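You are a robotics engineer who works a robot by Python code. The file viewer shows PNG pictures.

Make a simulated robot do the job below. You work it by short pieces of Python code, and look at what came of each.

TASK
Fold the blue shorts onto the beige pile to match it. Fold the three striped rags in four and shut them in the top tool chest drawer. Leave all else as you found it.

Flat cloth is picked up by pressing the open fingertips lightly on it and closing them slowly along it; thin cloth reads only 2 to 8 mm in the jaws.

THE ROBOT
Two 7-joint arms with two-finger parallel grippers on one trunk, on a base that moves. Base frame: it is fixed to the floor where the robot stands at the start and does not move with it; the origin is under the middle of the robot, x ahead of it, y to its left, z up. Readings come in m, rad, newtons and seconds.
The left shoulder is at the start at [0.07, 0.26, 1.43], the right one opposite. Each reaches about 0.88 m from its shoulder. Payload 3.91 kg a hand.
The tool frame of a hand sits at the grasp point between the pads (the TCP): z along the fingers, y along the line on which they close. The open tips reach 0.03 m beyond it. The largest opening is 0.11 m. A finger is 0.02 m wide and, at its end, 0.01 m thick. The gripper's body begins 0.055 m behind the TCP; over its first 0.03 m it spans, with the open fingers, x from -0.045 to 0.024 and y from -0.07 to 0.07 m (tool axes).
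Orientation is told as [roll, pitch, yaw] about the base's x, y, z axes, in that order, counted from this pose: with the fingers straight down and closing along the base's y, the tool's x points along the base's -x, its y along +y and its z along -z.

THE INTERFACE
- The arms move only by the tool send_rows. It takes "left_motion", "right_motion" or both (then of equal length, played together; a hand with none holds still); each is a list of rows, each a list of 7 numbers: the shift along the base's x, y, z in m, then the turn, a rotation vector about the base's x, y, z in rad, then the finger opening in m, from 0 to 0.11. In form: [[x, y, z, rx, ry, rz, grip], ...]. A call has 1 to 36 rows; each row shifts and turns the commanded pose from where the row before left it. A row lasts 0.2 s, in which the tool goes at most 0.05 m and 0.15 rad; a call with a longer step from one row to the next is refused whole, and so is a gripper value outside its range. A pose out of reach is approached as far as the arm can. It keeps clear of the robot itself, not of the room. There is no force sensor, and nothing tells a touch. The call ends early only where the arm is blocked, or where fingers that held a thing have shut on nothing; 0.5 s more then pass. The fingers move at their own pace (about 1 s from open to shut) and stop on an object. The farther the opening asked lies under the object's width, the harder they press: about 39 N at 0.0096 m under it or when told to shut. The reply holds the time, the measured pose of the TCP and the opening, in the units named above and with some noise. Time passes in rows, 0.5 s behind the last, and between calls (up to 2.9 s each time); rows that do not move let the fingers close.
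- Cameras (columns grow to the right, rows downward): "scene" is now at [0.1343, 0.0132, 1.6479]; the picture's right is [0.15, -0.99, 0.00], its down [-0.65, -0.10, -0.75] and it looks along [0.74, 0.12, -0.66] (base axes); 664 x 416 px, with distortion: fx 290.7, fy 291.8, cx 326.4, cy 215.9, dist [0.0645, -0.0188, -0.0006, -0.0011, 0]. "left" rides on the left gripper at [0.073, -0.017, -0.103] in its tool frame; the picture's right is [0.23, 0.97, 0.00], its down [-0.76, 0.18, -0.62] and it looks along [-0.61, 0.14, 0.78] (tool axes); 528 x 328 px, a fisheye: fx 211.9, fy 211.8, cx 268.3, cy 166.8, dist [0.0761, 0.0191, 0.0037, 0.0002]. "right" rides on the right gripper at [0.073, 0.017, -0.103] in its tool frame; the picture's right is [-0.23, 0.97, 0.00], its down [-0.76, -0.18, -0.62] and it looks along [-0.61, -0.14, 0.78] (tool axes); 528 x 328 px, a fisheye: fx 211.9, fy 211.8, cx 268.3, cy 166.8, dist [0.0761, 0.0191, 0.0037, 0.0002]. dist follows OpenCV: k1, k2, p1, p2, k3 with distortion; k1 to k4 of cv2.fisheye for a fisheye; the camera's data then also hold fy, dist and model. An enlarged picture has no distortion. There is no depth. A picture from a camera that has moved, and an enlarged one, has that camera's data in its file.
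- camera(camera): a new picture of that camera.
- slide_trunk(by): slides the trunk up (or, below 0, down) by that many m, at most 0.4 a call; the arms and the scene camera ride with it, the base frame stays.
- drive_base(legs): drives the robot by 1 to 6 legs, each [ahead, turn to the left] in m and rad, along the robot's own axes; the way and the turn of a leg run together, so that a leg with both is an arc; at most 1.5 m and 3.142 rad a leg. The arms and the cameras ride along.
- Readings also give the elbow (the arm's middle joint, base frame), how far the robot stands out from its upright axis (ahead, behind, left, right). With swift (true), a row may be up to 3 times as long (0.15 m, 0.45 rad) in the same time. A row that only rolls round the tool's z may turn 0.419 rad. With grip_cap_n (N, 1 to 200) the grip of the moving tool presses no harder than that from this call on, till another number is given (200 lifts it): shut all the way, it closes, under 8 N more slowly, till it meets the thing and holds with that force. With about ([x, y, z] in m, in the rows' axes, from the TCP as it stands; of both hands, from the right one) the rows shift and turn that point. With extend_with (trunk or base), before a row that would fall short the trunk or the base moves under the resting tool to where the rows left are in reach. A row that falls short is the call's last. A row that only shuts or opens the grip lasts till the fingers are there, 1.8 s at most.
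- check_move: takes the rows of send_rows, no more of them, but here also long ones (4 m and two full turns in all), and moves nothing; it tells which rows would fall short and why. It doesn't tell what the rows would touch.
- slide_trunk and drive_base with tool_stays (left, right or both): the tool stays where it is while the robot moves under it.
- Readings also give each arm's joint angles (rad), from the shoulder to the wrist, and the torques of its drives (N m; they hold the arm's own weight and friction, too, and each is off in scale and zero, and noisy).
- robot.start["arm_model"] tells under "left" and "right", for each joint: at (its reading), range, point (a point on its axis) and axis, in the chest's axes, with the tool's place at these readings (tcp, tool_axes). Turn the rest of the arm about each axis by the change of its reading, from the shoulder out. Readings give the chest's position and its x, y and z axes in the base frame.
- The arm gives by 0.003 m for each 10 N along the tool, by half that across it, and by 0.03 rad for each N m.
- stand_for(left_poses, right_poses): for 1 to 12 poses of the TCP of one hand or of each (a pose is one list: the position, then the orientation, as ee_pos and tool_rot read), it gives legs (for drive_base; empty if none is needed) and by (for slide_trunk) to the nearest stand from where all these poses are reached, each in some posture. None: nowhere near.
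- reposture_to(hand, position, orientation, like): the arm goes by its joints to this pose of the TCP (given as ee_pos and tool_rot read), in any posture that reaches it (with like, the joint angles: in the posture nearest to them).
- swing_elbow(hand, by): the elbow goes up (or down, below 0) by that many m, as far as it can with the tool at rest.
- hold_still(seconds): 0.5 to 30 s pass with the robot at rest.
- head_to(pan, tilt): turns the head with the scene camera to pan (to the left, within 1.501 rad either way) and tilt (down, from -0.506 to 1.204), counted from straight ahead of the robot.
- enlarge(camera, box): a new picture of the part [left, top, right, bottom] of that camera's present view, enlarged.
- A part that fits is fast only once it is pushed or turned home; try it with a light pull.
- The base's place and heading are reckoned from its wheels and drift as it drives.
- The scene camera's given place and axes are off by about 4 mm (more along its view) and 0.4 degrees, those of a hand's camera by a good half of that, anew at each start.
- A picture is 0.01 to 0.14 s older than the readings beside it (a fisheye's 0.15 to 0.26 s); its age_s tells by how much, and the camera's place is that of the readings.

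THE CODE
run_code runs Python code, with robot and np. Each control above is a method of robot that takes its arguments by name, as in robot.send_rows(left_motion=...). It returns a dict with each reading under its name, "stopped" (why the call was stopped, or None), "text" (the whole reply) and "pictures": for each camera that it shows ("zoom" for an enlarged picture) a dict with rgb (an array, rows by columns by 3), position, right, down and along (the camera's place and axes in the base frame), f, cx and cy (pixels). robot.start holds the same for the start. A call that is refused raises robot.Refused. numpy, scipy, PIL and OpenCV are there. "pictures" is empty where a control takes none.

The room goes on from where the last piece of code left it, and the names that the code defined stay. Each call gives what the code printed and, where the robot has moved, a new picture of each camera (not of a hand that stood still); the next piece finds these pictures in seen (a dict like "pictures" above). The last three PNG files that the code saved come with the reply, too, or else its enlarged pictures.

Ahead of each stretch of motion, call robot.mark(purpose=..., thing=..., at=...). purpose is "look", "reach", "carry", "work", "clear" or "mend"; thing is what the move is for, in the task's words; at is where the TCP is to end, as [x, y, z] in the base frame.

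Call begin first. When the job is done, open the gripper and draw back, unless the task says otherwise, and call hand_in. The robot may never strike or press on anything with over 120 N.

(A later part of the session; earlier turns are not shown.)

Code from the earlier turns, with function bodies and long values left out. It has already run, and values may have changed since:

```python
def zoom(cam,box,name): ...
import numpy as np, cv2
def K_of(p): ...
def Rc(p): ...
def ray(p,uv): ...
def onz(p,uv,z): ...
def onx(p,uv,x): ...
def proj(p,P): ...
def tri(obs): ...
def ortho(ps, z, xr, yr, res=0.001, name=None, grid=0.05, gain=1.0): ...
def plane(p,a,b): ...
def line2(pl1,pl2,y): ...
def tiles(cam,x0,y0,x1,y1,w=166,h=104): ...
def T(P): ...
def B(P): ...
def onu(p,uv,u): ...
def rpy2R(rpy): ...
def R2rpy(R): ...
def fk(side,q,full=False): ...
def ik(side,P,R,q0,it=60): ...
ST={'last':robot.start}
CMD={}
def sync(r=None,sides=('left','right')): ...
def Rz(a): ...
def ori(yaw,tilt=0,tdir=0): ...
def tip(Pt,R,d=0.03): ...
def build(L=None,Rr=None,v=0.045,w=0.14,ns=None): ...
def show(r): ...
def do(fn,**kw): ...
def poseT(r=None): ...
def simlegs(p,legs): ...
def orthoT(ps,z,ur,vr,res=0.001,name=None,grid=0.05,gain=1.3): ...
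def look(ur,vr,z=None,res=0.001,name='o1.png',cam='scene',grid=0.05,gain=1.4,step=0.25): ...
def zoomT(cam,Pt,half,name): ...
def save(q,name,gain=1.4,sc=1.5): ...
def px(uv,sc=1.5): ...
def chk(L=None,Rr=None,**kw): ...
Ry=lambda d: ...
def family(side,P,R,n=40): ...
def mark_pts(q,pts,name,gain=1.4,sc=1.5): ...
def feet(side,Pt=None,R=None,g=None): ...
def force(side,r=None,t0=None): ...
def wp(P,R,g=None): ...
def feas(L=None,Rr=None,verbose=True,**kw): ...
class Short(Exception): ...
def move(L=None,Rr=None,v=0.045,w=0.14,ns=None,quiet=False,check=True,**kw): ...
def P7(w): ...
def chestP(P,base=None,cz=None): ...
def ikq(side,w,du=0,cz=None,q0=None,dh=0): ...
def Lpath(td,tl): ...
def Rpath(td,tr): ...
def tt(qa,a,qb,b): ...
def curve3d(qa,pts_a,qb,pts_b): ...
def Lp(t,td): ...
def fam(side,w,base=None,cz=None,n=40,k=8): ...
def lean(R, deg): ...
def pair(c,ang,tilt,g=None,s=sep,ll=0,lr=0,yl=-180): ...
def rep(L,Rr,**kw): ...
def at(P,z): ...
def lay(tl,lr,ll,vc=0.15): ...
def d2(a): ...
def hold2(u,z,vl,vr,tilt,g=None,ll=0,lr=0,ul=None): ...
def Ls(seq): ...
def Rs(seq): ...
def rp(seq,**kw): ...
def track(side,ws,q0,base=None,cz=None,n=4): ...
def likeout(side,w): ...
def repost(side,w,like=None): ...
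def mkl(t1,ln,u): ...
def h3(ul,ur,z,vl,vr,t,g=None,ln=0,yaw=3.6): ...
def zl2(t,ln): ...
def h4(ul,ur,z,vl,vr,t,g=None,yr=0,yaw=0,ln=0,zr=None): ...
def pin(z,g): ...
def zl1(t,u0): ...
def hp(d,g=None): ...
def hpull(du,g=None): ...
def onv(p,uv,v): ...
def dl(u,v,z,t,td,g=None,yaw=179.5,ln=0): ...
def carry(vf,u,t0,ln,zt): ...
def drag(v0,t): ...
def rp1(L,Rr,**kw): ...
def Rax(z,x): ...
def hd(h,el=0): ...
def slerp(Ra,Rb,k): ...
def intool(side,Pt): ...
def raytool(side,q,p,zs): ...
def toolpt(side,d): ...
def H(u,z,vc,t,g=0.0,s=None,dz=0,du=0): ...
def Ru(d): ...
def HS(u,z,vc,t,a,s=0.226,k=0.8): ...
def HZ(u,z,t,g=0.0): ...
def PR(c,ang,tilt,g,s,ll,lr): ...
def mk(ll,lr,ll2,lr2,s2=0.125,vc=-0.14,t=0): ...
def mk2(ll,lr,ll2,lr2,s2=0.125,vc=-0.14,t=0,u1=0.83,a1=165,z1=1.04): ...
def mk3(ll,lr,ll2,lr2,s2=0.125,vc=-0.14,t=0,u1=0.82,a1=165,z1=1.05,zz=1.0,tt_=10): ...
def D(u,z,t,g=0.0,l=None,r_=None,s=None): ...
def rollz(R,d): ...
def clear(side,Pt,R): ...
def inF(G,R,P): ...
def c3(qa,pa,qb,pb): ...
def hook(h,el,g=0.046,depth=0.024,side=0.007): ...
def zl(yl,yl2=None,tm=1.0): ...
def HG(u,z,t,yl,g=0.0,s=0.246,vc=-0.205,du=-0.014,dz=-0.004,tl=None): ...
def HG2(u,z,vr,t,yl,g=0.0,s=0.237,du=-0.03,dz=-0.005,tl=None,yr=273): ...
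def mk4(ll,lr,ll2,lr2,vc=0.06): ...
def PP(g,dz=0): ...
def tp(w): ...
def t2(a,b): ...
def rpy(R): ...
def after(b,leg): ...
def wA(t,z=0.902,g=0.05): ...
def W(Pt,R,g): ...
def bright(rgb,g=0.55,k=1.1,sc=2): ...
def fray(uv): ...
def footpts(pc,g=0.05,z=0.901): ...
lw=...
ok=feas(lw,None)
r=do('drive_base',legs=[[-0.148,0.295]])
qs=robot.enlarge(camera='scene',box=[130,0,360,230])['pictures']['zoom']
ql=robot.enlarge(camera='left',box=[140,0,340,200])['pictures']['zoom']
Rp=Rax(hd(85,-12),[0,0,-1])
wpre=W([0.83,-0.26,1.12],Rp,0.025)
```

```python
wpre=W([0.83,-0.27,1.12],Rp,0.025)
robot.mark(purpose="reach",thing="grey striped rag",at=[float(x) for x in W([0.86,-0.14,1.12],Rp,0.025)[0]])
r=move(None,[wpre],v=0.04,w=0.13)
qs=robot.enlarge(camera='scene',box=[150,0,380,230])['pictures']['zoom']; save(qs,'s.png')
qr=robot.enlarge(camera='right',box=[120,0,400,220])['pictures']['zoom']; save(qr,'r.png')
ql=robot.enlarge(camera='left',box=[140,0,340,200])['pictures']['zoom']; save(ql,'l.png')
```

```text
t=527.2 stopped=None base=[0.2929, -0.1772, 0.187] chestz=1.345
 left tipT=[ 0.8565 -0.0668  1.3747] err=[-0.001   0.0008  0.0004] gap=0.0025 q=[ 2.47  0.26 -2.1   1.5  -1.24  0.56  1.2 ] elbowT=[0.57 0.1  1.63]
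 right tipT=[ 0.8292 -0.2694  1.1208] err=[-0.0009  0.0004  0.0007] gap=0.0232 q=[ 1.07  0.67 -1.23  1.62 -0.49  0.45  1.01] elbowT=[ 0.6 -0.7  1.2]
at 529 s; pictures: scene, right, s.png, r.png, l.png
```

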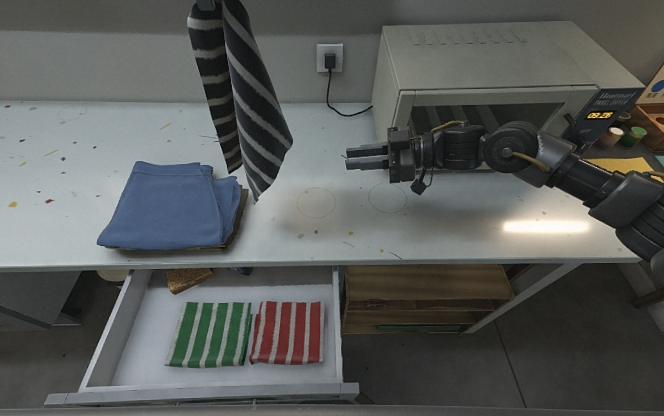

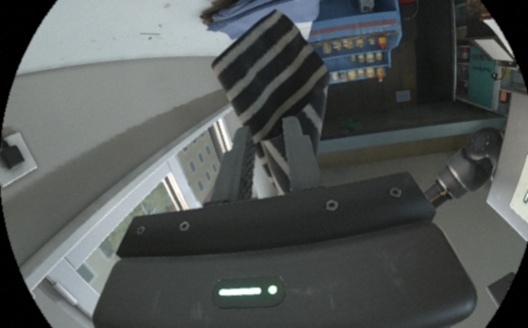

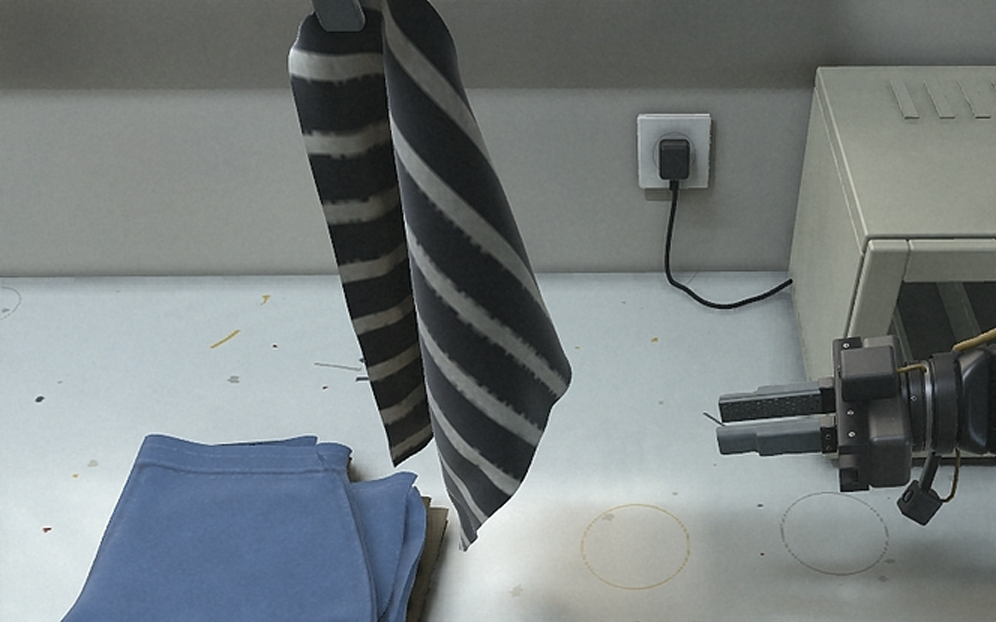

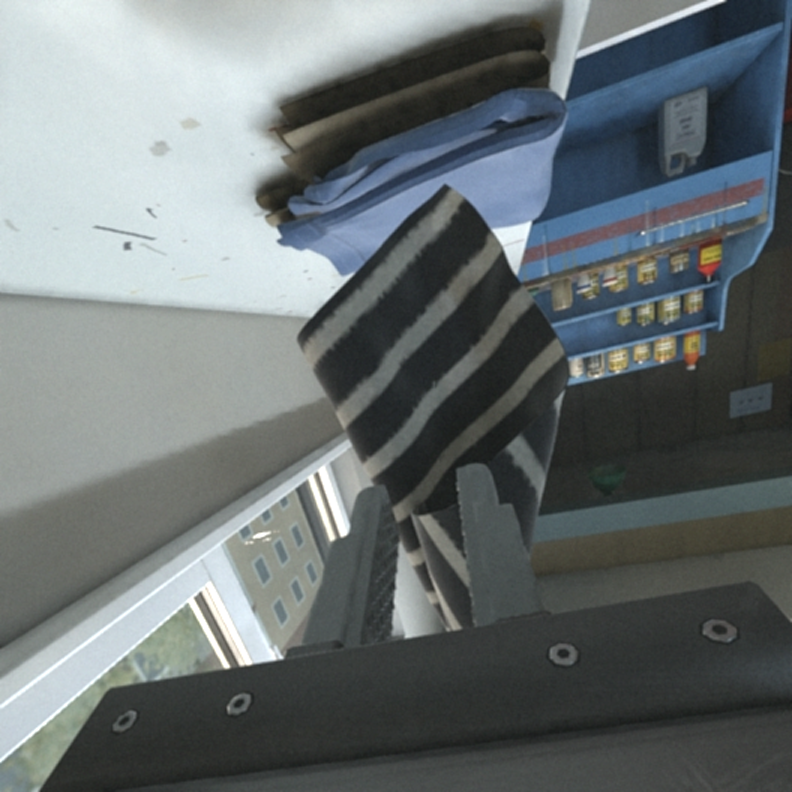

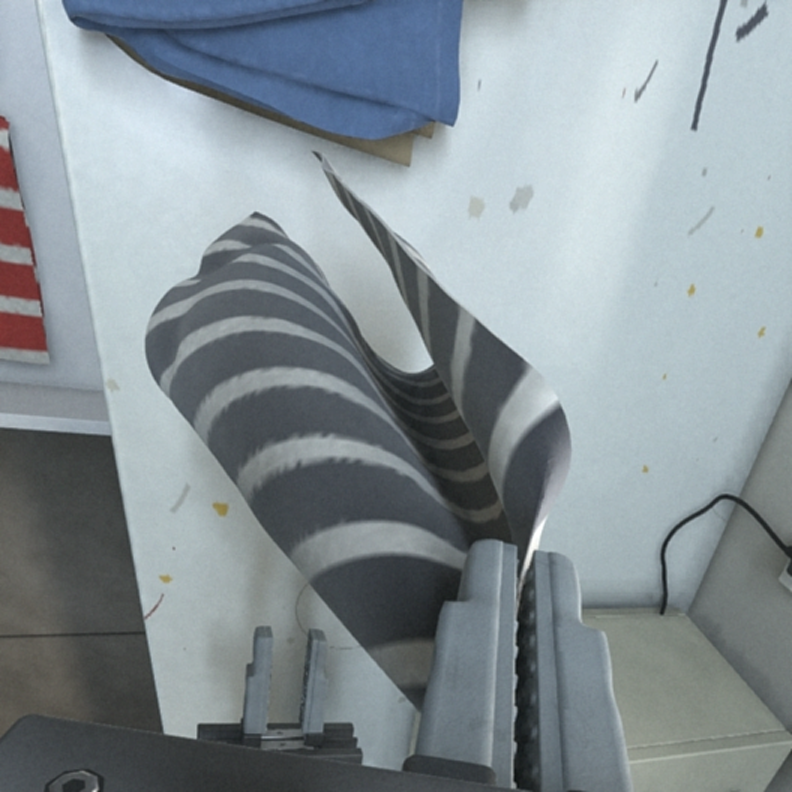

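```python
qr=robot.enlarge(camera='right',box=[215,60,345,195])['pictures']['zoom']
bright(qr['rgb'],0.6,1.25,1.5).save('r.png')
qs=robot.enlarge(camera='scene',box=[220,80,340,205])['pictures']['zoom']
bright(qs['rgb'],0.6,1.15,1.5).save('s.png'); print(qs['rgb'].shape,qr['rgb'].shape)
```

```text
(415, 664, 3) (528, 528, 3)
at 529 s; pictures: r.png, s.png
```

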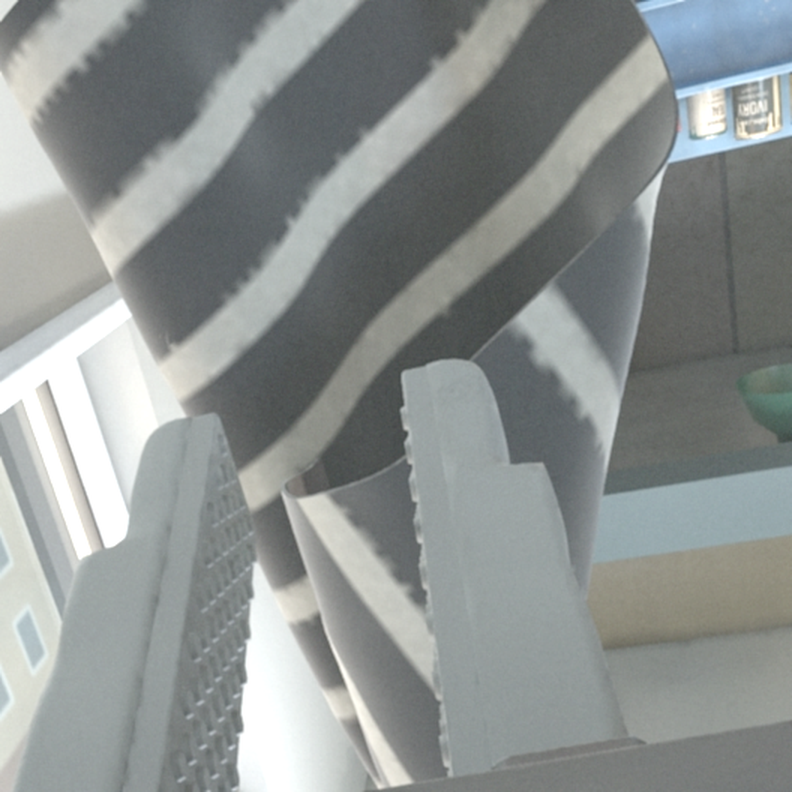

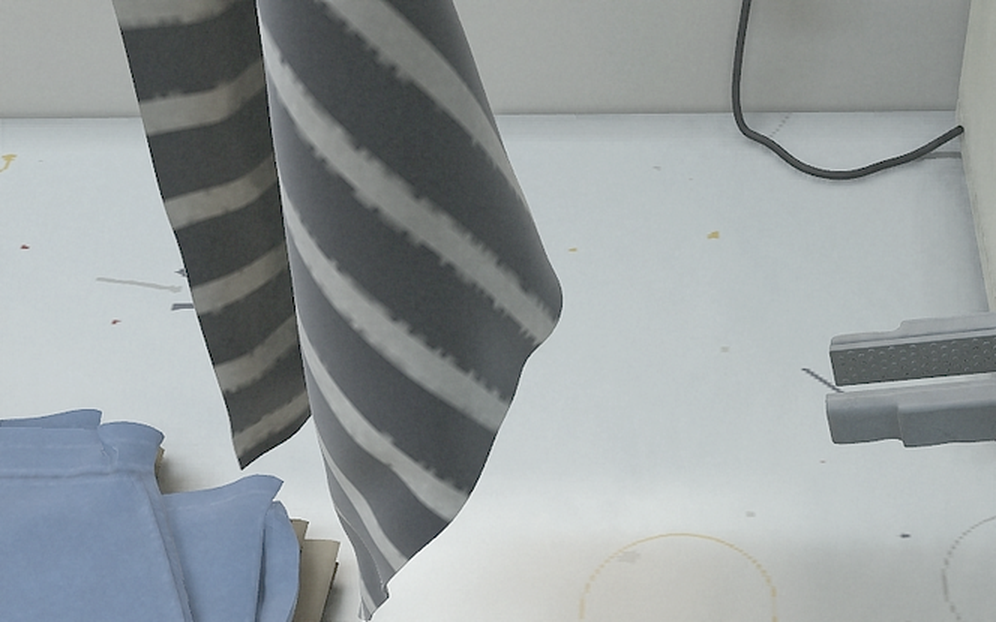

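```python
print('#5',tt(qs,(545,327),qr,(650,195)))
print('#4',tt(qs,(495,420),qr,(660,52)))
Cr=T(np.array(qr['position'])); print('cam',Cr)
def rayT(q,p):
    x,y=px(p); d=np.array(q['along'])+np.array(q['right'])*(x-q['cx'])/q['f']+np.array(q['down'])*(y-q['cy'])/q['f']
    C=np.array(q['position']); a=T(C); dd=T(C+d)-a
    return a,dd/np.linalg.norm(dd)
ap=np.array([0.857,-0.067,1.375])
for nm,p in {'#6':(535,300),'#7':(415,448),'#8':(312,497),'U':(283,488),'#9':(312,472),'end':(322,460)}.items():
    a,d=rayT(qr,p)
    print(nm,[ (np.round(a+d*(v_-a[1])/d[1],3).tolist(), round(float(np.linalg.norm(a+d*(v_-a[1])/d[1]-ap)),3)) for v_ in (-0.16,-0.13,-0.10,-0.07)])
```

```text
[ 0.7948 -0.1596  1.1393] miss 0.0683
#5 [ 0.7948 -0.1596  1.1393]
[ 0.7853 -0.1398  1.1086] miss 0.0555
#4 [ 0.7853 -0.1398  1.1086]
cam [ 0.7977 -0.4123  1.0768]
#6 [([0.798, -0.16, 1.13], 0.269), ([0.798, -0.13, 1.136], 0.254), ([0.798, -0.1, 1.142], 0.242), ([0.798, -0.07, 1.148], 0.234)]
#7 [([0.829, -0.16, 1.158], 0.238), ([0.833, -0.13, 1.167], 0.219), ([0.837, -0.1, 1.177], 0.202), ([0.841, -0.07, 1.186], 0.189)]
#8 [([0.856, -0.16, 1.165], 0.23), ([0.863, -0.13, 1.176], 0.209), ([0.87, -0.1, 1.186], 0.192), ([0.877, -0.07, 1.197], 0.18)]
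U [([0.862, -0.16, 1.162], 0.233), ([0.87, -0.13, 1.172], 0.213), ([0.878, -0.1, 1.182], 0.197), ([0.885, -0.07, 1.192], 0.185)]
#9 [([0.854, -0.16, 1.159], 0.235), ([0.861, -0.13, 1.169], 0.216), ([0.868, -0.1, 1.179], 0.2), ([0.875, -0.07, 1.188], 0.188)]
end [([0.851, -0.16, 1.156], 0.238), ([0.858, -0.13, 1.166], 0.218), ([0.864, -0.1, 1.175], 0.202), ([0.871, -0.07, 1.185], 0.191)]
at 529 s; pictures: none, as the robot has not moved
```

```python
print('#6',tt(qs,(545,327),qr,(535,300)))
print('#5',tt(qs,(495,420),qr,(650,195)))
print('#4',tt(qs,(455,505),qr,(660,52)))
qs1=robot.enlarge(camera='scene',box=[160,0,290,82])['pictures']['zoom']; bright(qs1['rgb'],0.6,1.15,1.5).save('s.png')
qr1=robot.enlarge(camera='right',box=[120,0,400,220])['pictures']['zoom']
ql1=robot.enlarge(camera='left',box=[140,0,340,200])['pictures']['zoom']
print('diag',tt(qs,(368,620),qr1,(447,186)))
print('N2',tt(qs,(241,468),ql1,(316,151)))
ql2=robot.enlarge(camera='left',box=[200,90,320,210])['pictures']['zoom']; bright(ql2['rgb'],0.8,1.0,1.5).save('l.png')
```

```text
[ 0.8109 -0.1571  1.1452] miss 0.0389
#6 [ 0.8109 -0.1571  1.1452]
[ 0.7819 -0.1403  1.1279] miss 0.0325
#5 [ 0.7819 -0.1403  1.1279]
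[ 0.7723 -0.122   1.0973] miss 0.0229
#4 [ 0.7723 -0.122   1.0973]
[ 0.8131 -0.0589  0.9898] miss 0.0013
diag [ 0.8131 -0.0589  0.9898]
[ 0.8432 -0.0131  1.0621] miss 0.0016
N2 [ 0.8432 -0.0131  1.0621]
at 529 s; pictures: s.png, l.png
```

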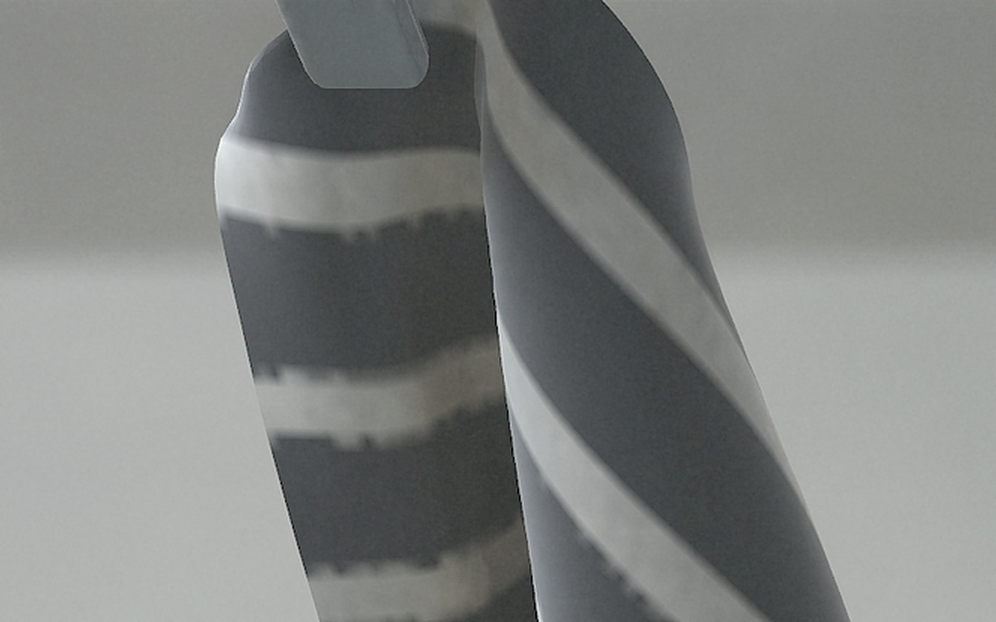

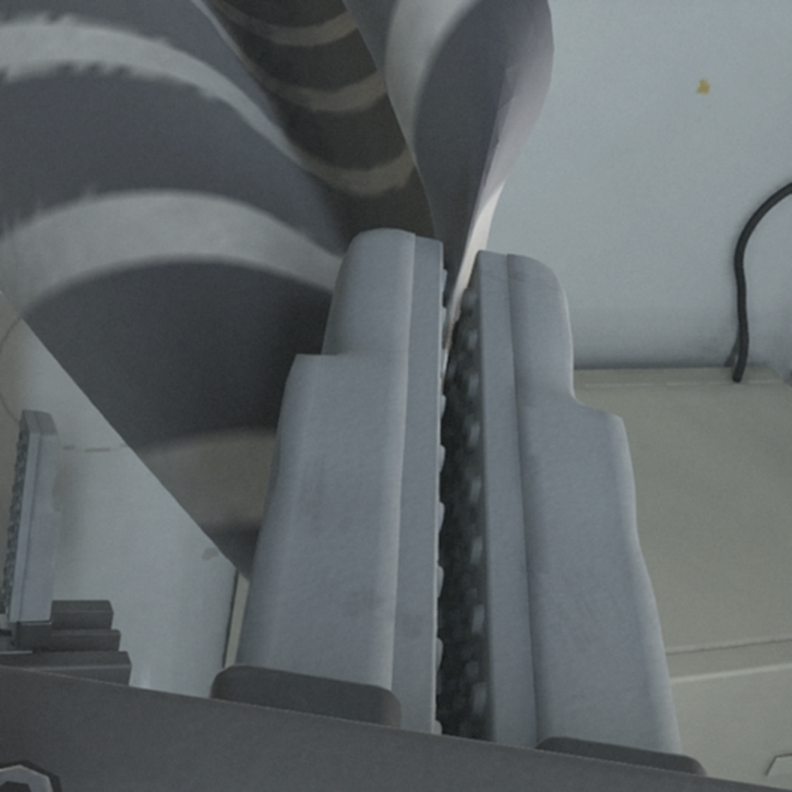

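```python
lw=[W([0.865,-0.072,1.375],ori(-135,38,0),0),W([0.875,-0.08,1.375],ori(-180,58,0),0)]
print(np.round(track('left',lw,ST['last']['left_joint angles']),2))
ok=feas(lw,None); print(ok)
if ok:
    robot.mark(purpose="work",thing="grey striped rag",at=[float(x) for x in lw[-1][0]])
    r=move(lw,None,v=0.035,w=0.12)
    robot.hold_still(seconds=1.5)
    qs=robot.enlarge(camera='scene',box=[150,0,380,230])['pictures']['zoom']; bright(qs['rgb'],0.7,1.1,1.5).save('s.png')
    qr=robot.enlarge(camera='right',box=[150,0,390,210])['pictures']['zoom']; bright(qr['rgb'],0.6,1.2,1.5).save('r.png')
    ql=robot.enlarge(camera='left',box=[150,30,370,220])['pictures']['zoom']; save(ql,'l.png')
```

```text
[[ 2.46  0.35 -2.    1.78 -1.19  0.14  0.63  0.31  0.36  0.28  0.  ]
 [ 2.43  0.35 -1.99  2.03 -1.21 -0.34  0.08  0.32  0.36  0.27  0.  ]]
True
t=532.9 stopped=None base=[0.2929, -0.1772, 0.187] chestz=1.345
 left tipT=[ 0.8727 -0.0782  1.3754] err=[-0.0026  0.0014  0.0004] gap=0.0025 q=[ 2.55  0.3  -2.18  2.07 -1.03 -0.3   0.12] elbowT=[0.55 0.12 1.64]
 right tipT=[ 0.8286 -0.2697  1.1204] err=[-0.0015  0.      0.0004] gap=0.0232 q=[ 1.07  0.67 -1.23  1.62 -0.49  0.45  1.01] elbowT=[ 0.6 -0.7  1.2]
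at 536 s; pictures: scene, left, s.png, r.png, l.png
```

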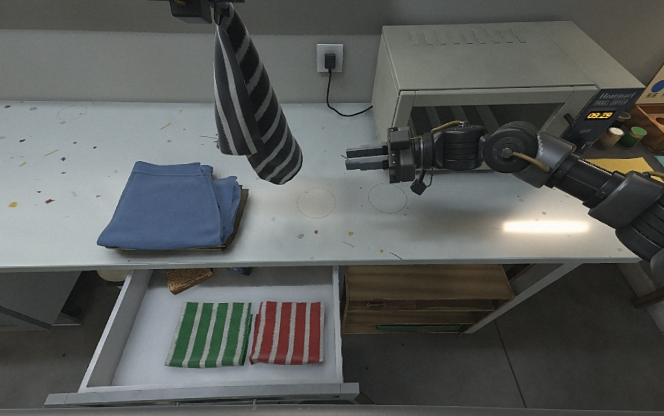

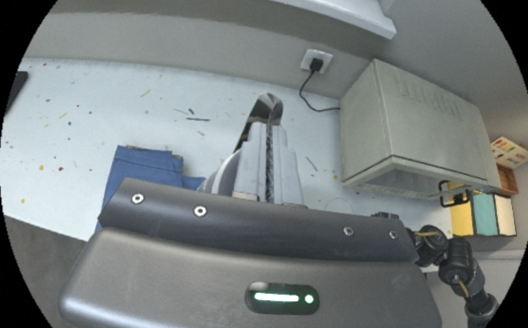

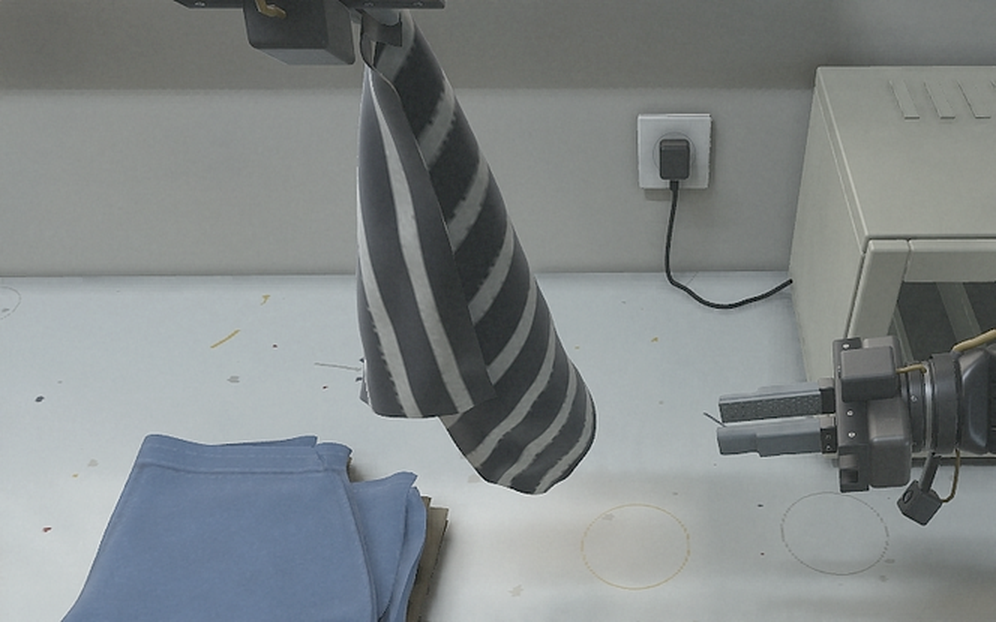

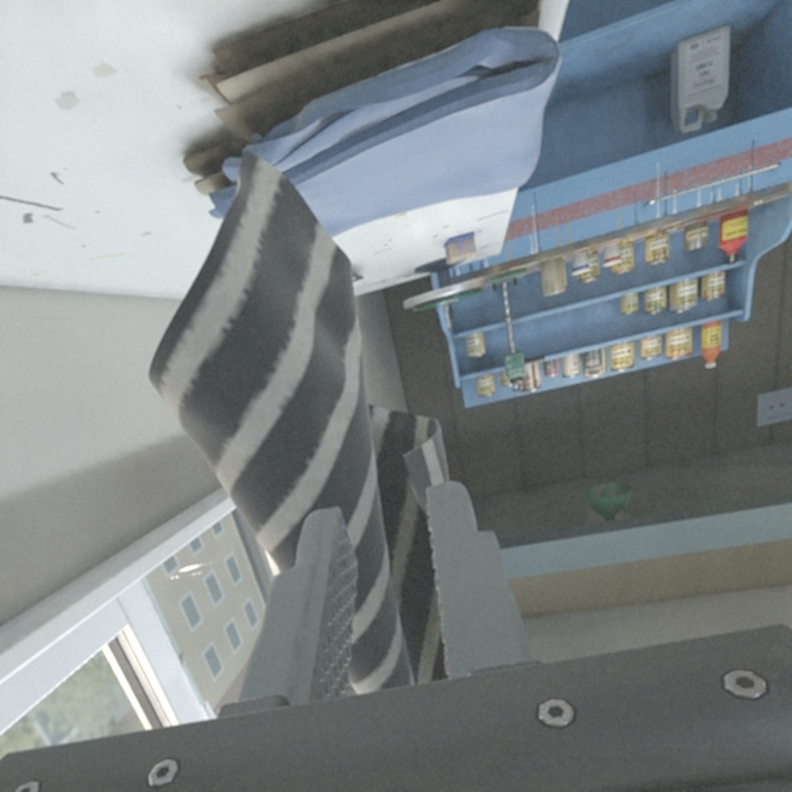

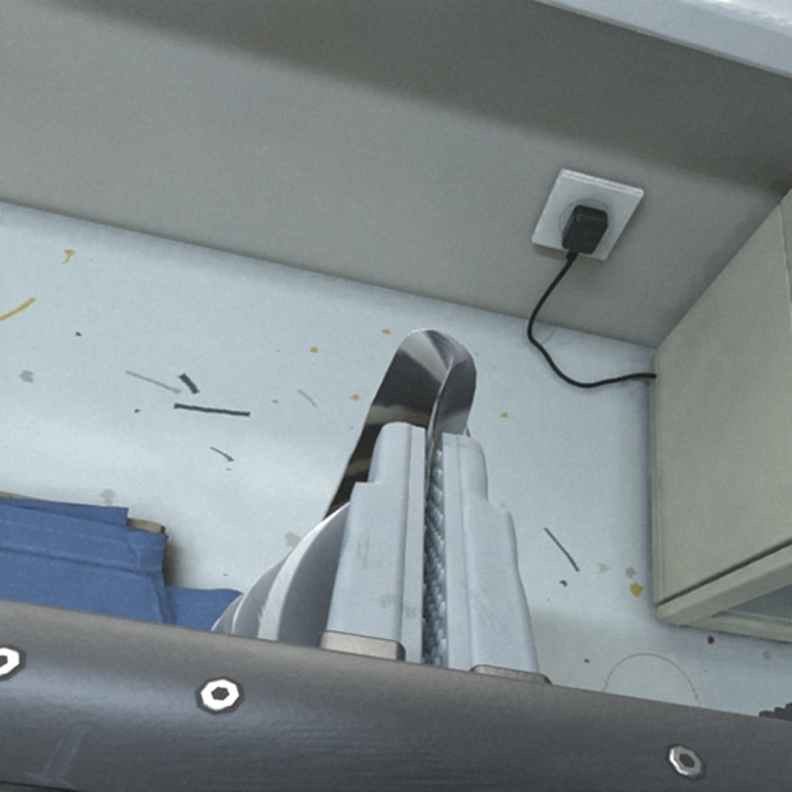

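```python
qs=robot.enlarge(camera='scene',box=[200,95,310,190])['pictures']['zoom']; bright(qs['rgb'],0.7,1.1,1.5).save('s.png')
qr=robot.enlarge(camera='right',box=[240,80,320,160])['pictures']['zoom']; bright(qr['rgb'],0.6,1.2,1.5).save('r.png')
```

```text
at 536 s; pictures: s.png, r.png
```

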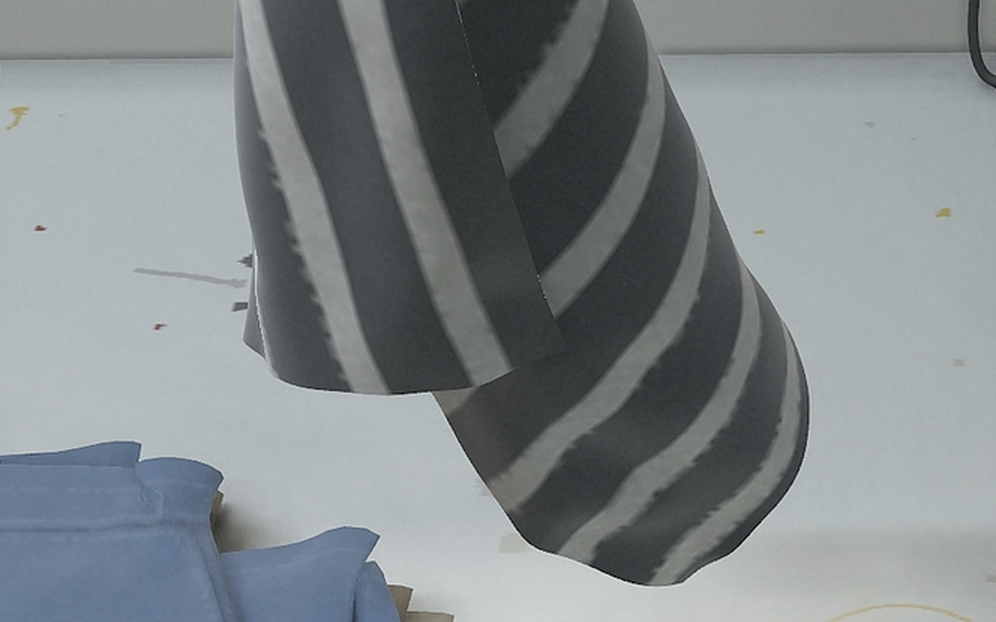

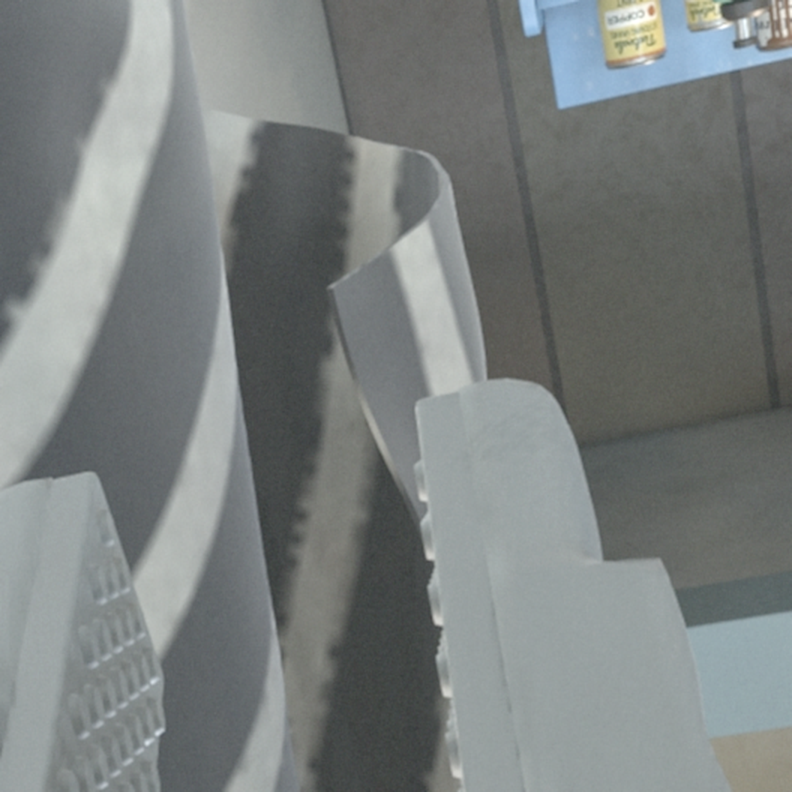

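```python
Bp=tt(qs,(568,348),qr,(330,289))
s1a=tt(qs,(512,370),qr,(391,250))
s1b=tt(qs,(476,386),qr,(426,220))
s2a=tt(qs,(389,395),qr,(444,170))
s2b=tt(qs,(352,392),qr,(425,152))
for a,b in ((Bp,s1a),(s1a,s1b),(s1b,s2a)):
    d=b-a; print(round(np.linalg.norm(d),4),round(np.degrees(np.arctan2(d[1],d[0])),1),round(np.degrees(np.arcsin(d[2]/np.linalg.norm(d))),1))
print(curve3d(qs,[(568,348),(540,277),(510,180),(480,80)],qr,[(330,289),(345,350),(365,420),(395,485),(418,525)]))
```

```text
[ 0.8457 -0.1074  1.1338] miss 0.0016
[ 0.8372 -0.0908  1.1326] miss 0.0013
[ 0.832  -0.0801  1.1309] miss 0.0012
[ 0.8305 -0.0526  1.1281] miss 0.0022
[ 0.8343 -0.0399  1.126 ] miss 0.0020
0.0186 117.0 -3.5
0.0121 116.0 -8.1
0.0276 93.2 -5.9
(568, 348) [ 0.845  -0.1079  1.1355] 0.0
(540, 277) [ 0.8417 -0.1051  1.1659] 0.0
(510, 180) [ 0.8472 -0.0963  1.1843] 0.0101
(480, 80) [ 0.8559 -0.0863  1.1978] 0.0221
None
at 536 s; pictures: none, as the robot has not moved
```

```python
for p in [(232,300),(262,520),(208,120)]:
    a,d=rayT(qr,p); print([np.round(a+d*(v_-a[1])/d[1],3).tolist() for v_ in (-0.15,-0.12,-0.09)])
hh=95; Rq=Rax(hd(hh,-8),[0,0,-1]); dq=np.array(hd(hh,-8))
tg=np.array([0.8395,-0.087,1.146])
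wa=W(tg-dq*0.09,Rq,0.024); wb=W(tg-dq*0.045,Rq,0.024)
print(feas(None,[wa,wb,W(tg,Rq,0.024)]))
robot.mark(purpose="reach",thing="grey striped rag",at=[float(x) for x in W(tg,Rq,0.024)[0]])
r=move(None,[wa,wb],v=0.03,w=0.12)
qs=robot.enlarge(camera='scene',box=[200,95,330,190])['pictures']['zoom']; bright(qs['rgb'],0.7,1.1,1.5).save('s.png')
qr=robot.enlarge(camera='right',box=[205,60,335,190])['pictures']['zoom']; bright(qr['rgb'],0.6,1.2,1.5).save('r.png')
```

```text
[[0.852, -0.15, 1.124], [0.858, -0.12, 1.13], [0.864, -0.09, 1.135]]
[[0.855, -0.15, 1.154], [0.861, -0.12, 1.163], [0.868, -0.09, 1.172]]
[[0.849, -0.15, 1.101], [0.855, -0.12, 1.104], [0.861, -0.09, 1.107]]
True
t=538.1 stopped=None base=[0.2929, -0.1772, 0.187] chestz=1.345
 left tipT=[ 0.8727 -0.0776  1.3754] err=[-0.0027  0.002   0.0004] gap=0.0025 q=[ 2.55  0.3  -2.18  2.07 -1.03 -0.3   0.13] elbowT=[0.55 0.12 1.64]
 right tipT=[ 0.8421 -0.1304  1.1523] err=[-0.0016  0.0007  0.0002] gap=0.0232 q=[ 1.18  0.31 -1.26  1.31 -0.55  0.56  0.98] elbowT=[ 0.67 -0.58  1.21]
at 539 s; pictures: scene, right, s.png, r.png
```

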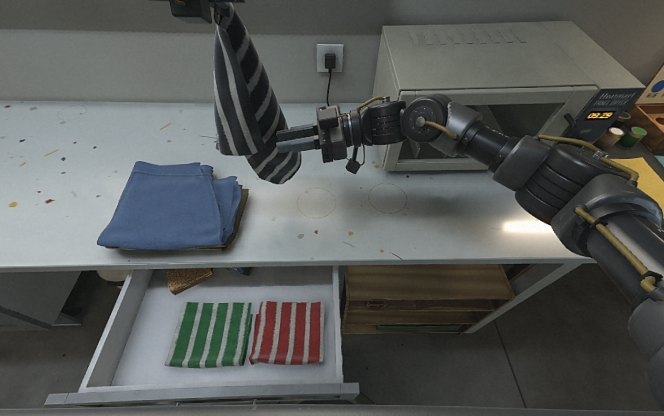

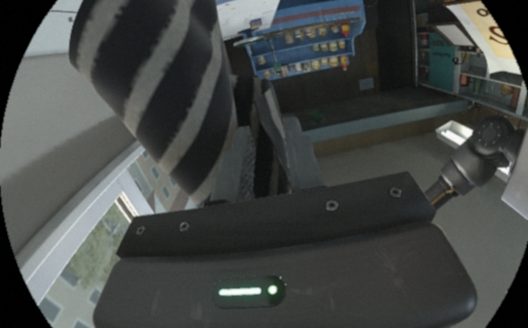

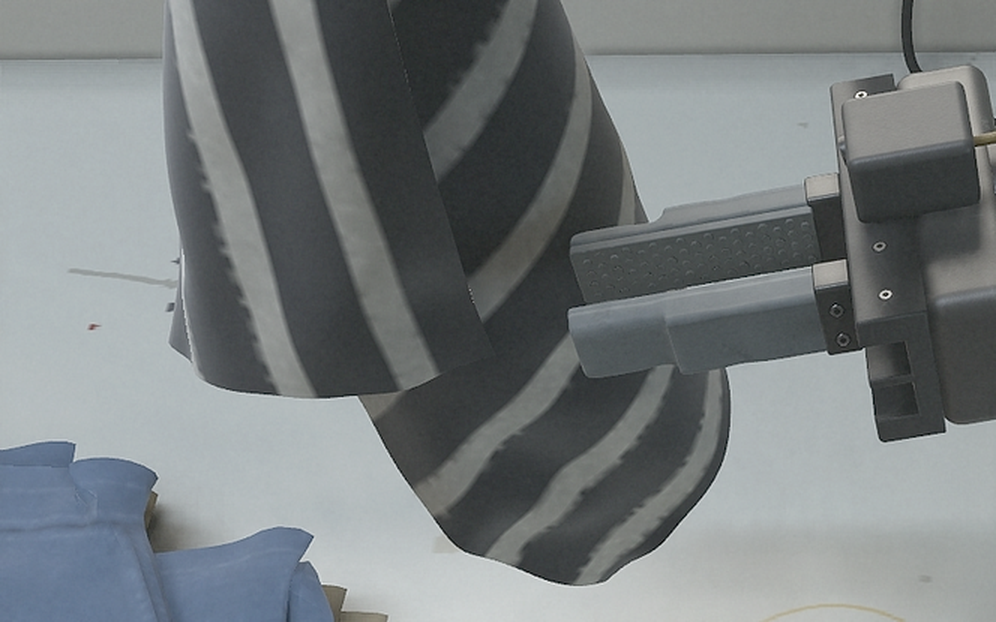

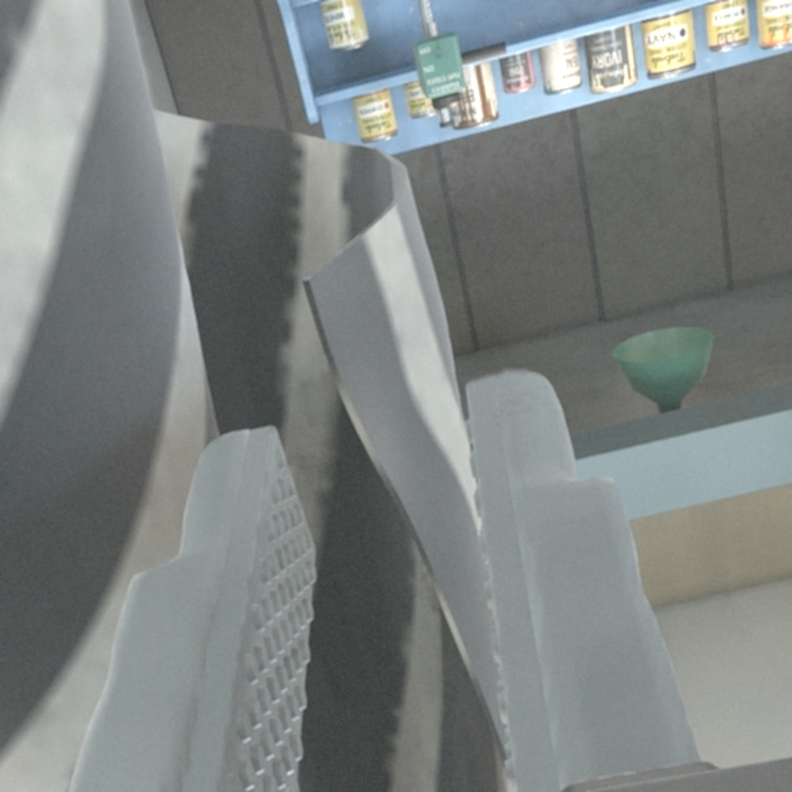

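```python
Bp=tt(qs,(493,352),qr,(306,282))
s1a=tt(qs,(440,373),qr,(362,236))
s1b=tt(qs,(404,389),qr,(396,203))
for p in (Bp,s1a,s1b): print(np.round(intool('right',p),4))
```

```text
[ 0.8463 -0.1047  1.1332] miss 0.0008
[ 0.8377 -0.0889  1.1321] miss 0.0002
[ 0.8316 -0.0783  1.1307] miss 0.0004
[ 0.0152 -0.0053  0.0287]
[0.014  0.002  0.0452]
[0.0139 0.0071 0.0564]
at 539 s; pictures: none, as the robot has not moved
```

```python
tg2=tg+dq*0.003+np.array([0,0,-0.001])
r=move(None,[W(tg2,Rq,0.024)],v=0.02,w=0.1,quiet=True)
r=move(None,[W(tg2,Rq,0.0)],v=0.02,w=0.1)
qs=robot.enlarge(camera='scene',box=[160,0,330,190])['pictures']['zoom']; bright(qs['rgb'],0.7,1.1,1.5).save('s.png')
qr=robot.enlarge(camera='right',box=[205,60,335,190])['pictures']['zoom']; bright(qr['rgb'],0.6,1.2,1.5).save('r.png')
```

```text
t=540.6 stopped=None base=[0.2929, -0.1772, 0.187] chestz=1.345
 left tipT=[ 0.8726 -0.0781  1.3755] err=[-0.0027  0.0015  0.0005] gap=0.0025 q=[ 2.55  0.3  -2.18  2.07 -1.03 -0.3   0.12] elbowT=[0.55 0.12 1.64]
 right tipT=[ 0.838  -0.0839  1.1446] err=[-0.0014 -0.0001  0.0001] gap=0.0019 q=[ 1.18  0.22 -1.31  1.25 -0.49  0.52  0.99] elbowT=[ 0.67 -0.54  1.21]
at 541 s; pictures: scene, right, s.png, r.png
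```

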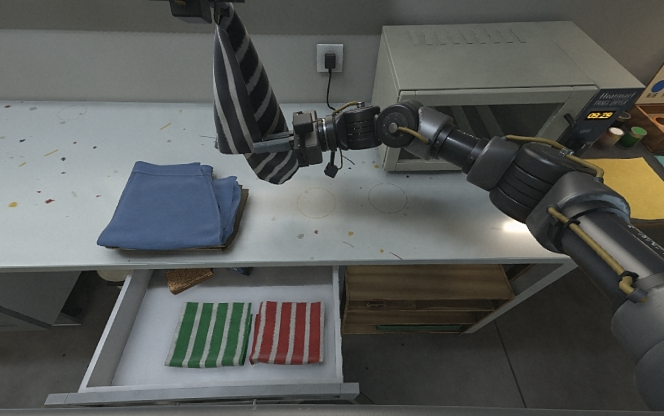

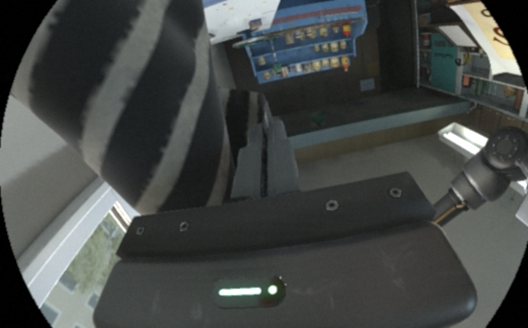

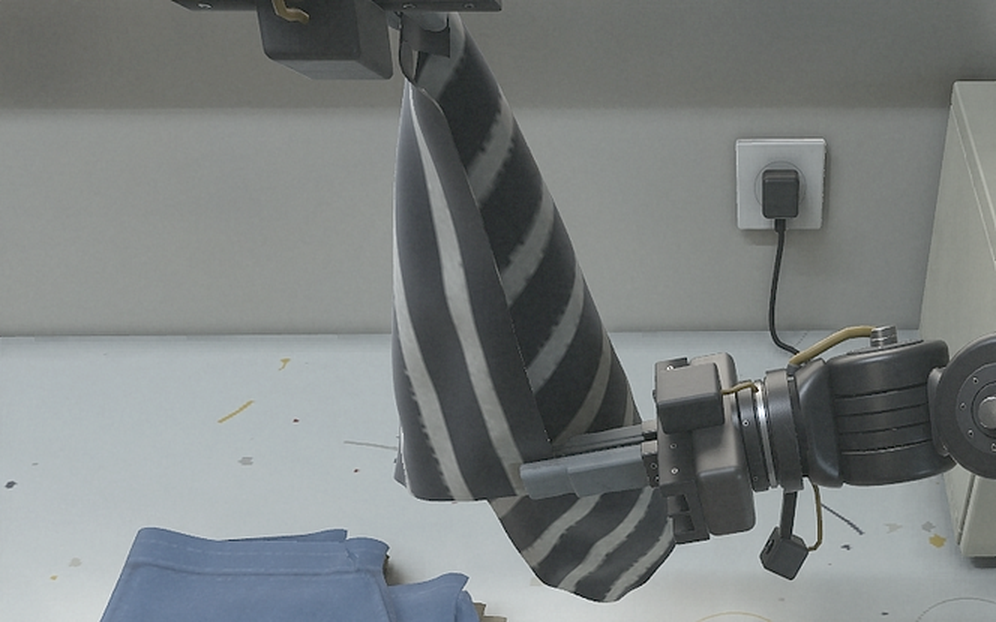

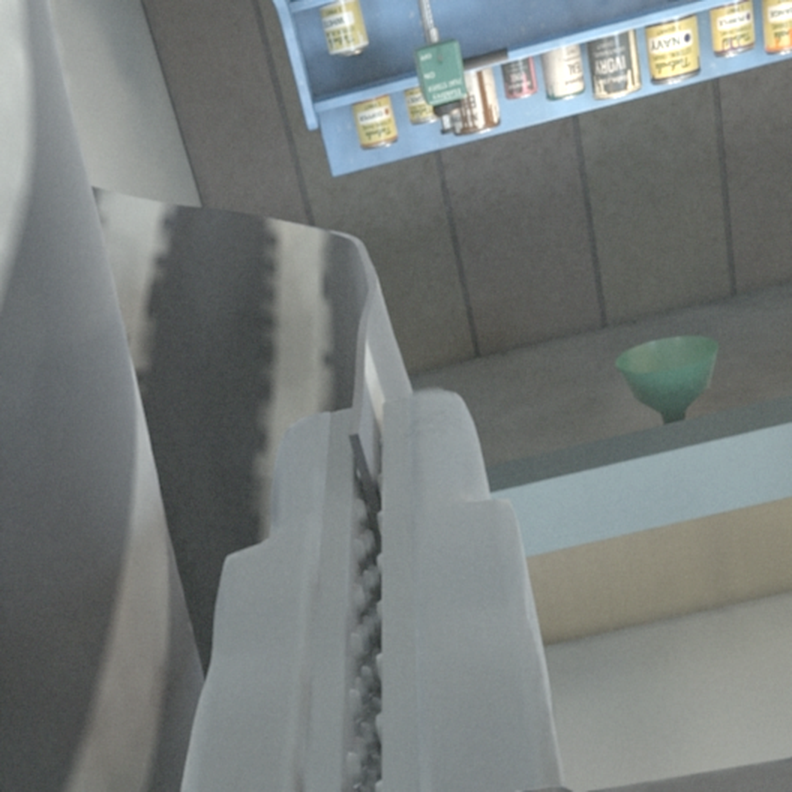

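```python
S_=0.228; vcg=-0.2
hf=H(0.79,1.29,vcg,20,s=S_)
print(np.round(tp(hf[0]),3),np.round(tp(hf[1]),3)); print(np.round(hf[0][1],2)); print(np.round(hf[1][1],2)); print(np.round(ori(-90,20,0),2))
L0=tp((CMD['left'][0],CMD['left'][1],0)); R0=tp((CMD['right'][0],CMD['right'][1],0)); RL0=CMD['left'][1]; RR0=CMD['right'][1]
c0=(L0+R0)/2; c1=(tp(hf[0])+tp(hf[1]))/2; d0=(L0-R0); n0=np.linalg.norm(d0); d0/=n0; d1=np.array([0,1.,0])
sp=[]
for k in (0.2,0.4,0.6,0.8,1.0):
    om=np.arccos(d0@d1); d=(np.sin((1-k)*om)*d0+np.sin(k*om)*d1)/np.sin(om)
    n=n0+(S_-n0)*k-0.012*np.sin(np.pi*k)
    c=c0+(c1-c0)*k+np.array([0,0,0.02*np.sin(np.pi*k)])
    sp.append((W(c+d*n/2,slerp(RL0,hf[0][1],k),0),W(c-d*n/2,slerp(RR0,hf[1][1],k),0)))
    print(np.round(c+d*n/2,3),np.round(c-d*n/2,3))
print(np.round(track('left',[s[0] for s in sp],ST['last']['left_joint angles']),2))
print(np.round(track('right',[s[1] for s in sp],ST['last']['right_joint angles']),2))
print(rp(sp))
```

```text
[ 0.79  -0.086  1.29 ] [ 0.79  -0.314  1.29 ]
[[-0.19  0.92  0.34]
 [ 0.98  0.18  0.06]
 [ 0.    0.34 -0.94]]
[[ 0.19 -0.92  0.34]
 [-0.98 -0.18  0.06]
 [-0.   -0.34 -0.94]]
[[-0.19  0.92  0.34]
 [ 0.98  0.18  0.06]
 [ 0.    0.34 -0.94]]
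[ 0.86  -0.069  1.383] [ 0.827 -0.142  1.172]
[ 0.844 -0.064  1.378] [ 0.817 -0.195  1.204]
[ 0.827 -0.064  1.36 ] [ 0.807 -0.242  1.234]
[ 0.809 -0.071  1.329] [ 0.798 -0.282  1.262]
[ 0.79  -0.086  1.29 ] [ 0.79  -0.314  1.29 ]
[[ 2.51  0.3  -2.03  1.97 -1.23 -0.13  0.38  0.3   0.35  0.29  0.  ]
 [ 2.54  0.28 -2.05  1.91 -1.25  0.06  0.65  0.29  0.34  0.3   0.  ]
 [ 2.53  0.27 -2.05  1.88 -1.24  0.21  0.93  0.3   0.33  0.3   0.  ]
 [ 2.48  0.29 -2.03  1.88 -1.22  0.3   1.23  0.31  0.34  0.28  0.  ]
 [ 2.39  0.34 -1.99  1.92 -1.19  0.33  1.56  0.33  0.36  0.26  0.  ]]
[[ 1.35  0.37 -1.32  1.53 -0.69  0.29  1.12  0.43 -0.37 -0.07  0.  ]
 [ 1.57  0.44 -1.38  1.7  -0.89  0.17  1.3   0.42 -0.39  0.01  0.  ]
 [ 1.88  0.43 -1.59  1.79 -1.    0.19  1.47  0.41 -0.39  0.11  0.  ]
 [ 2.16  0.34 -1.8   1.83 -1.08  0.27  1.58  0.38 -0.36  0.2   0.  ]
 [ 2.38  0.19 -1.96  1.83 -1.17  0.36  1.63  0.34 -0.3   0.26  0.  ]]
every row is in reach
at 541 s; pictures: scene
```

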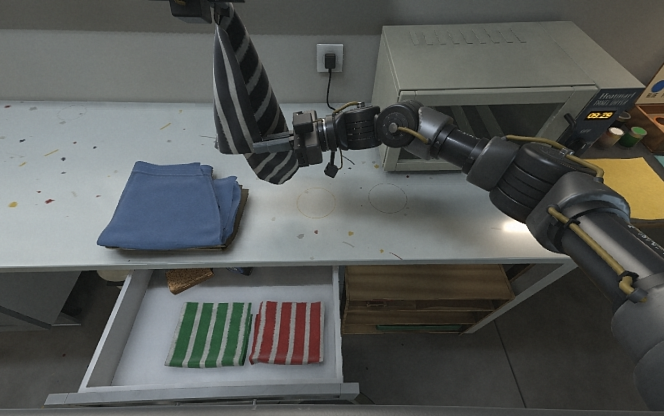

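```python
robot.mark(purpose="work",thing="grey striped rag",at=[float(x) for x in sp[-1][0][0]])
r=move([s[0] for s in sp],[s[1] for s in sp],v=0.035,w=0.12)
qs=robot.enlarge(camera='scene',box=[170,20,450,300])['pictures']['zoom']; bright(qs['rgb'],0.7,1.1,1.5).save('s.png')
qr=robot.enlarge(camera='right',box=[170,20,370,200])['pictures']['zoom']; bright(qr['rgb'],0.7,1.1,1.5).save('r.png')
ql=robot.enlarge(camera='left',box=[170,20,370,200])['pictures']['zoom']; save(ql,'l.png')
```

```text
Traceback (most recent call last):
  File "code266", line 2, in <module>
    r=move([s[0] for s in sp],[s[1] for s in sp],v=0.035,w=0.12)
  File "code23", line 22, in move
    if not quiet: show(r)
                  ~~~~^^^
IndexError: too many indices for array: array is 1-dimensional, but 2 were indexed
at 545 s; pictures: scene, right, left
```

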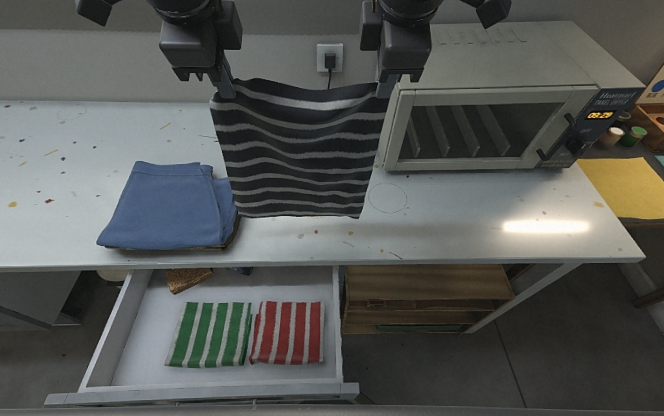

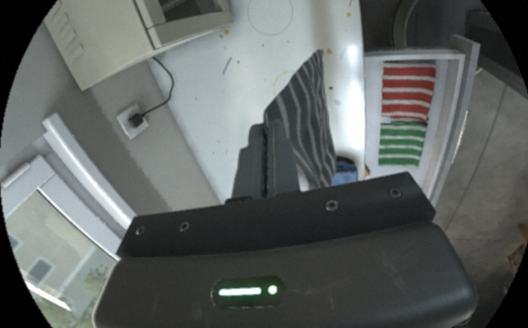

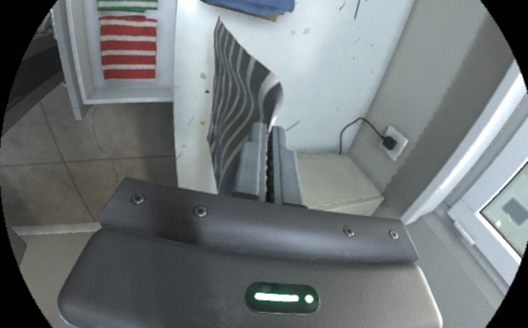

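```python
R0=np.diag([-1.,1,-1])
import types
used={}
def names(co):
    s=set(co.co_names)
    for c_ in co.co_consts:
        if isinstance(c_,types.CodeType): s|=names(c_)
    return s
for k_,f in list(globals().items()):
    if isinstance(f,types.FunctionType):
        for n_ in names(f.__code__):
            if n_ in globals() and not callable(globals()[n_]) and not isinstance(globals()[n_],types.ModuleType):
                used.setdefault(n_,[]).append(k_)
for n_,v_ in used.items(): print(n_,type(globals()[n_]).__name__,v_[:8])
show(ST['last'])
print(np.round(tp((CMD['left'][0],CMD['left'][1],0)),3),np.round(tp((CMD['right'][0],CMD['right'][1],0)),3))
```

```text
robot Robot ['zoom', 'tiles', 'chk', 'move', 'do', 'look', 'zoomT', 'feas']
full list ['ortho']
TH float ['T', 'B', 'ori', 'poseT']
R0 ndarray ['rpy2R', 'R2rpy', 'ori']
AM dict ['fk', 'ik', 'family', 'fam']
r_ int ['ik', 'family', 'curve3d', 'fam', 'track']
ST dict ['sync', 'move', 'do', 'poseT', 'force', 'chestP', 'ikq']
CMD dict ['sync', 'build', 'show', 'move', 'feet', 'intool', 'raytool', 'toolpt']
ZT float ['look']
Cm ndarray ['mk', 'mk2', 'mk3', 'PP', 'mk4']
sep float64 ['lay']
VR float ['zl1']
VL float ['zl1']
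Hc ndarray ['hp', 'hpull']
RH ndarray ['hp', 'hpull']
S float ['H']
vc float ['HZ', 'D']
ll int ['PP']
s2 float ['PP', 'D', 'mk4']
a0 float ['PP', 'mk4']
lr int ['PP']
ll2 int ['D']
lr2 int ['D']
C ndarray ['hook']
qg dict ['t2']
qy0 dict ['t2']
pc ndarray ['wA']
Df ndarray ['fray']
cd ndarray ['footpts']
ld ndarray ['footpts']
t=545.1 stopped=None base=[0.2929, -0.1772, 0.187] chestz=1.344
 left tipT=[ 0.7876 -0.0842  1.2909] err=[-0.0026  0.0015  0.0009] gap=0.0025 q=[ 2.39  0.36 -1.96  1.94 -1.21  0.33  1.56] elbowT=[0.59 0.13 1.6 ]
 right tipT=[ 0.7896 -0.3124  1.2906] err=[-0.0007  0.0015  0.0006] gap=0.0019 q=[ 2.32  0.2  -1.86  1.82 -1.27  0.33  1.61] elbowT=[ 0.61 -0.54  1.6 ]
[ 0.79  -0.086  1.29 ] [ 0.79  -0.314  1.29 ]
at 545 s; pictures: none, as the robot has not moved
```

```python
print(np.round(ori(-90,20,0),2))
qs=robot.enlarge(camera='scene',box=[170,50,430,240])['pictures']['zoom']; bright(qs['rgb'],0.7,1.1,1.5).save('s.png')
qr=robot.enlarge(camera='right',box=[190,20,370,200])['pictures']['zoom']; bright(qr['rgb'],0.7,1.1,1.5).save('r.png')
ql=robot.enlarge(camera='left',box=[170,0,370,200])['pictures']['zoom']; save(ql,'l.png')
```

```text
[[-0.19  0.92  0.34]
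 [ 0.98  0.18  0.06]
 [ 0.    0.34 -0.94]]
at 547 s; pictures: s.png, r.png, l.png
```

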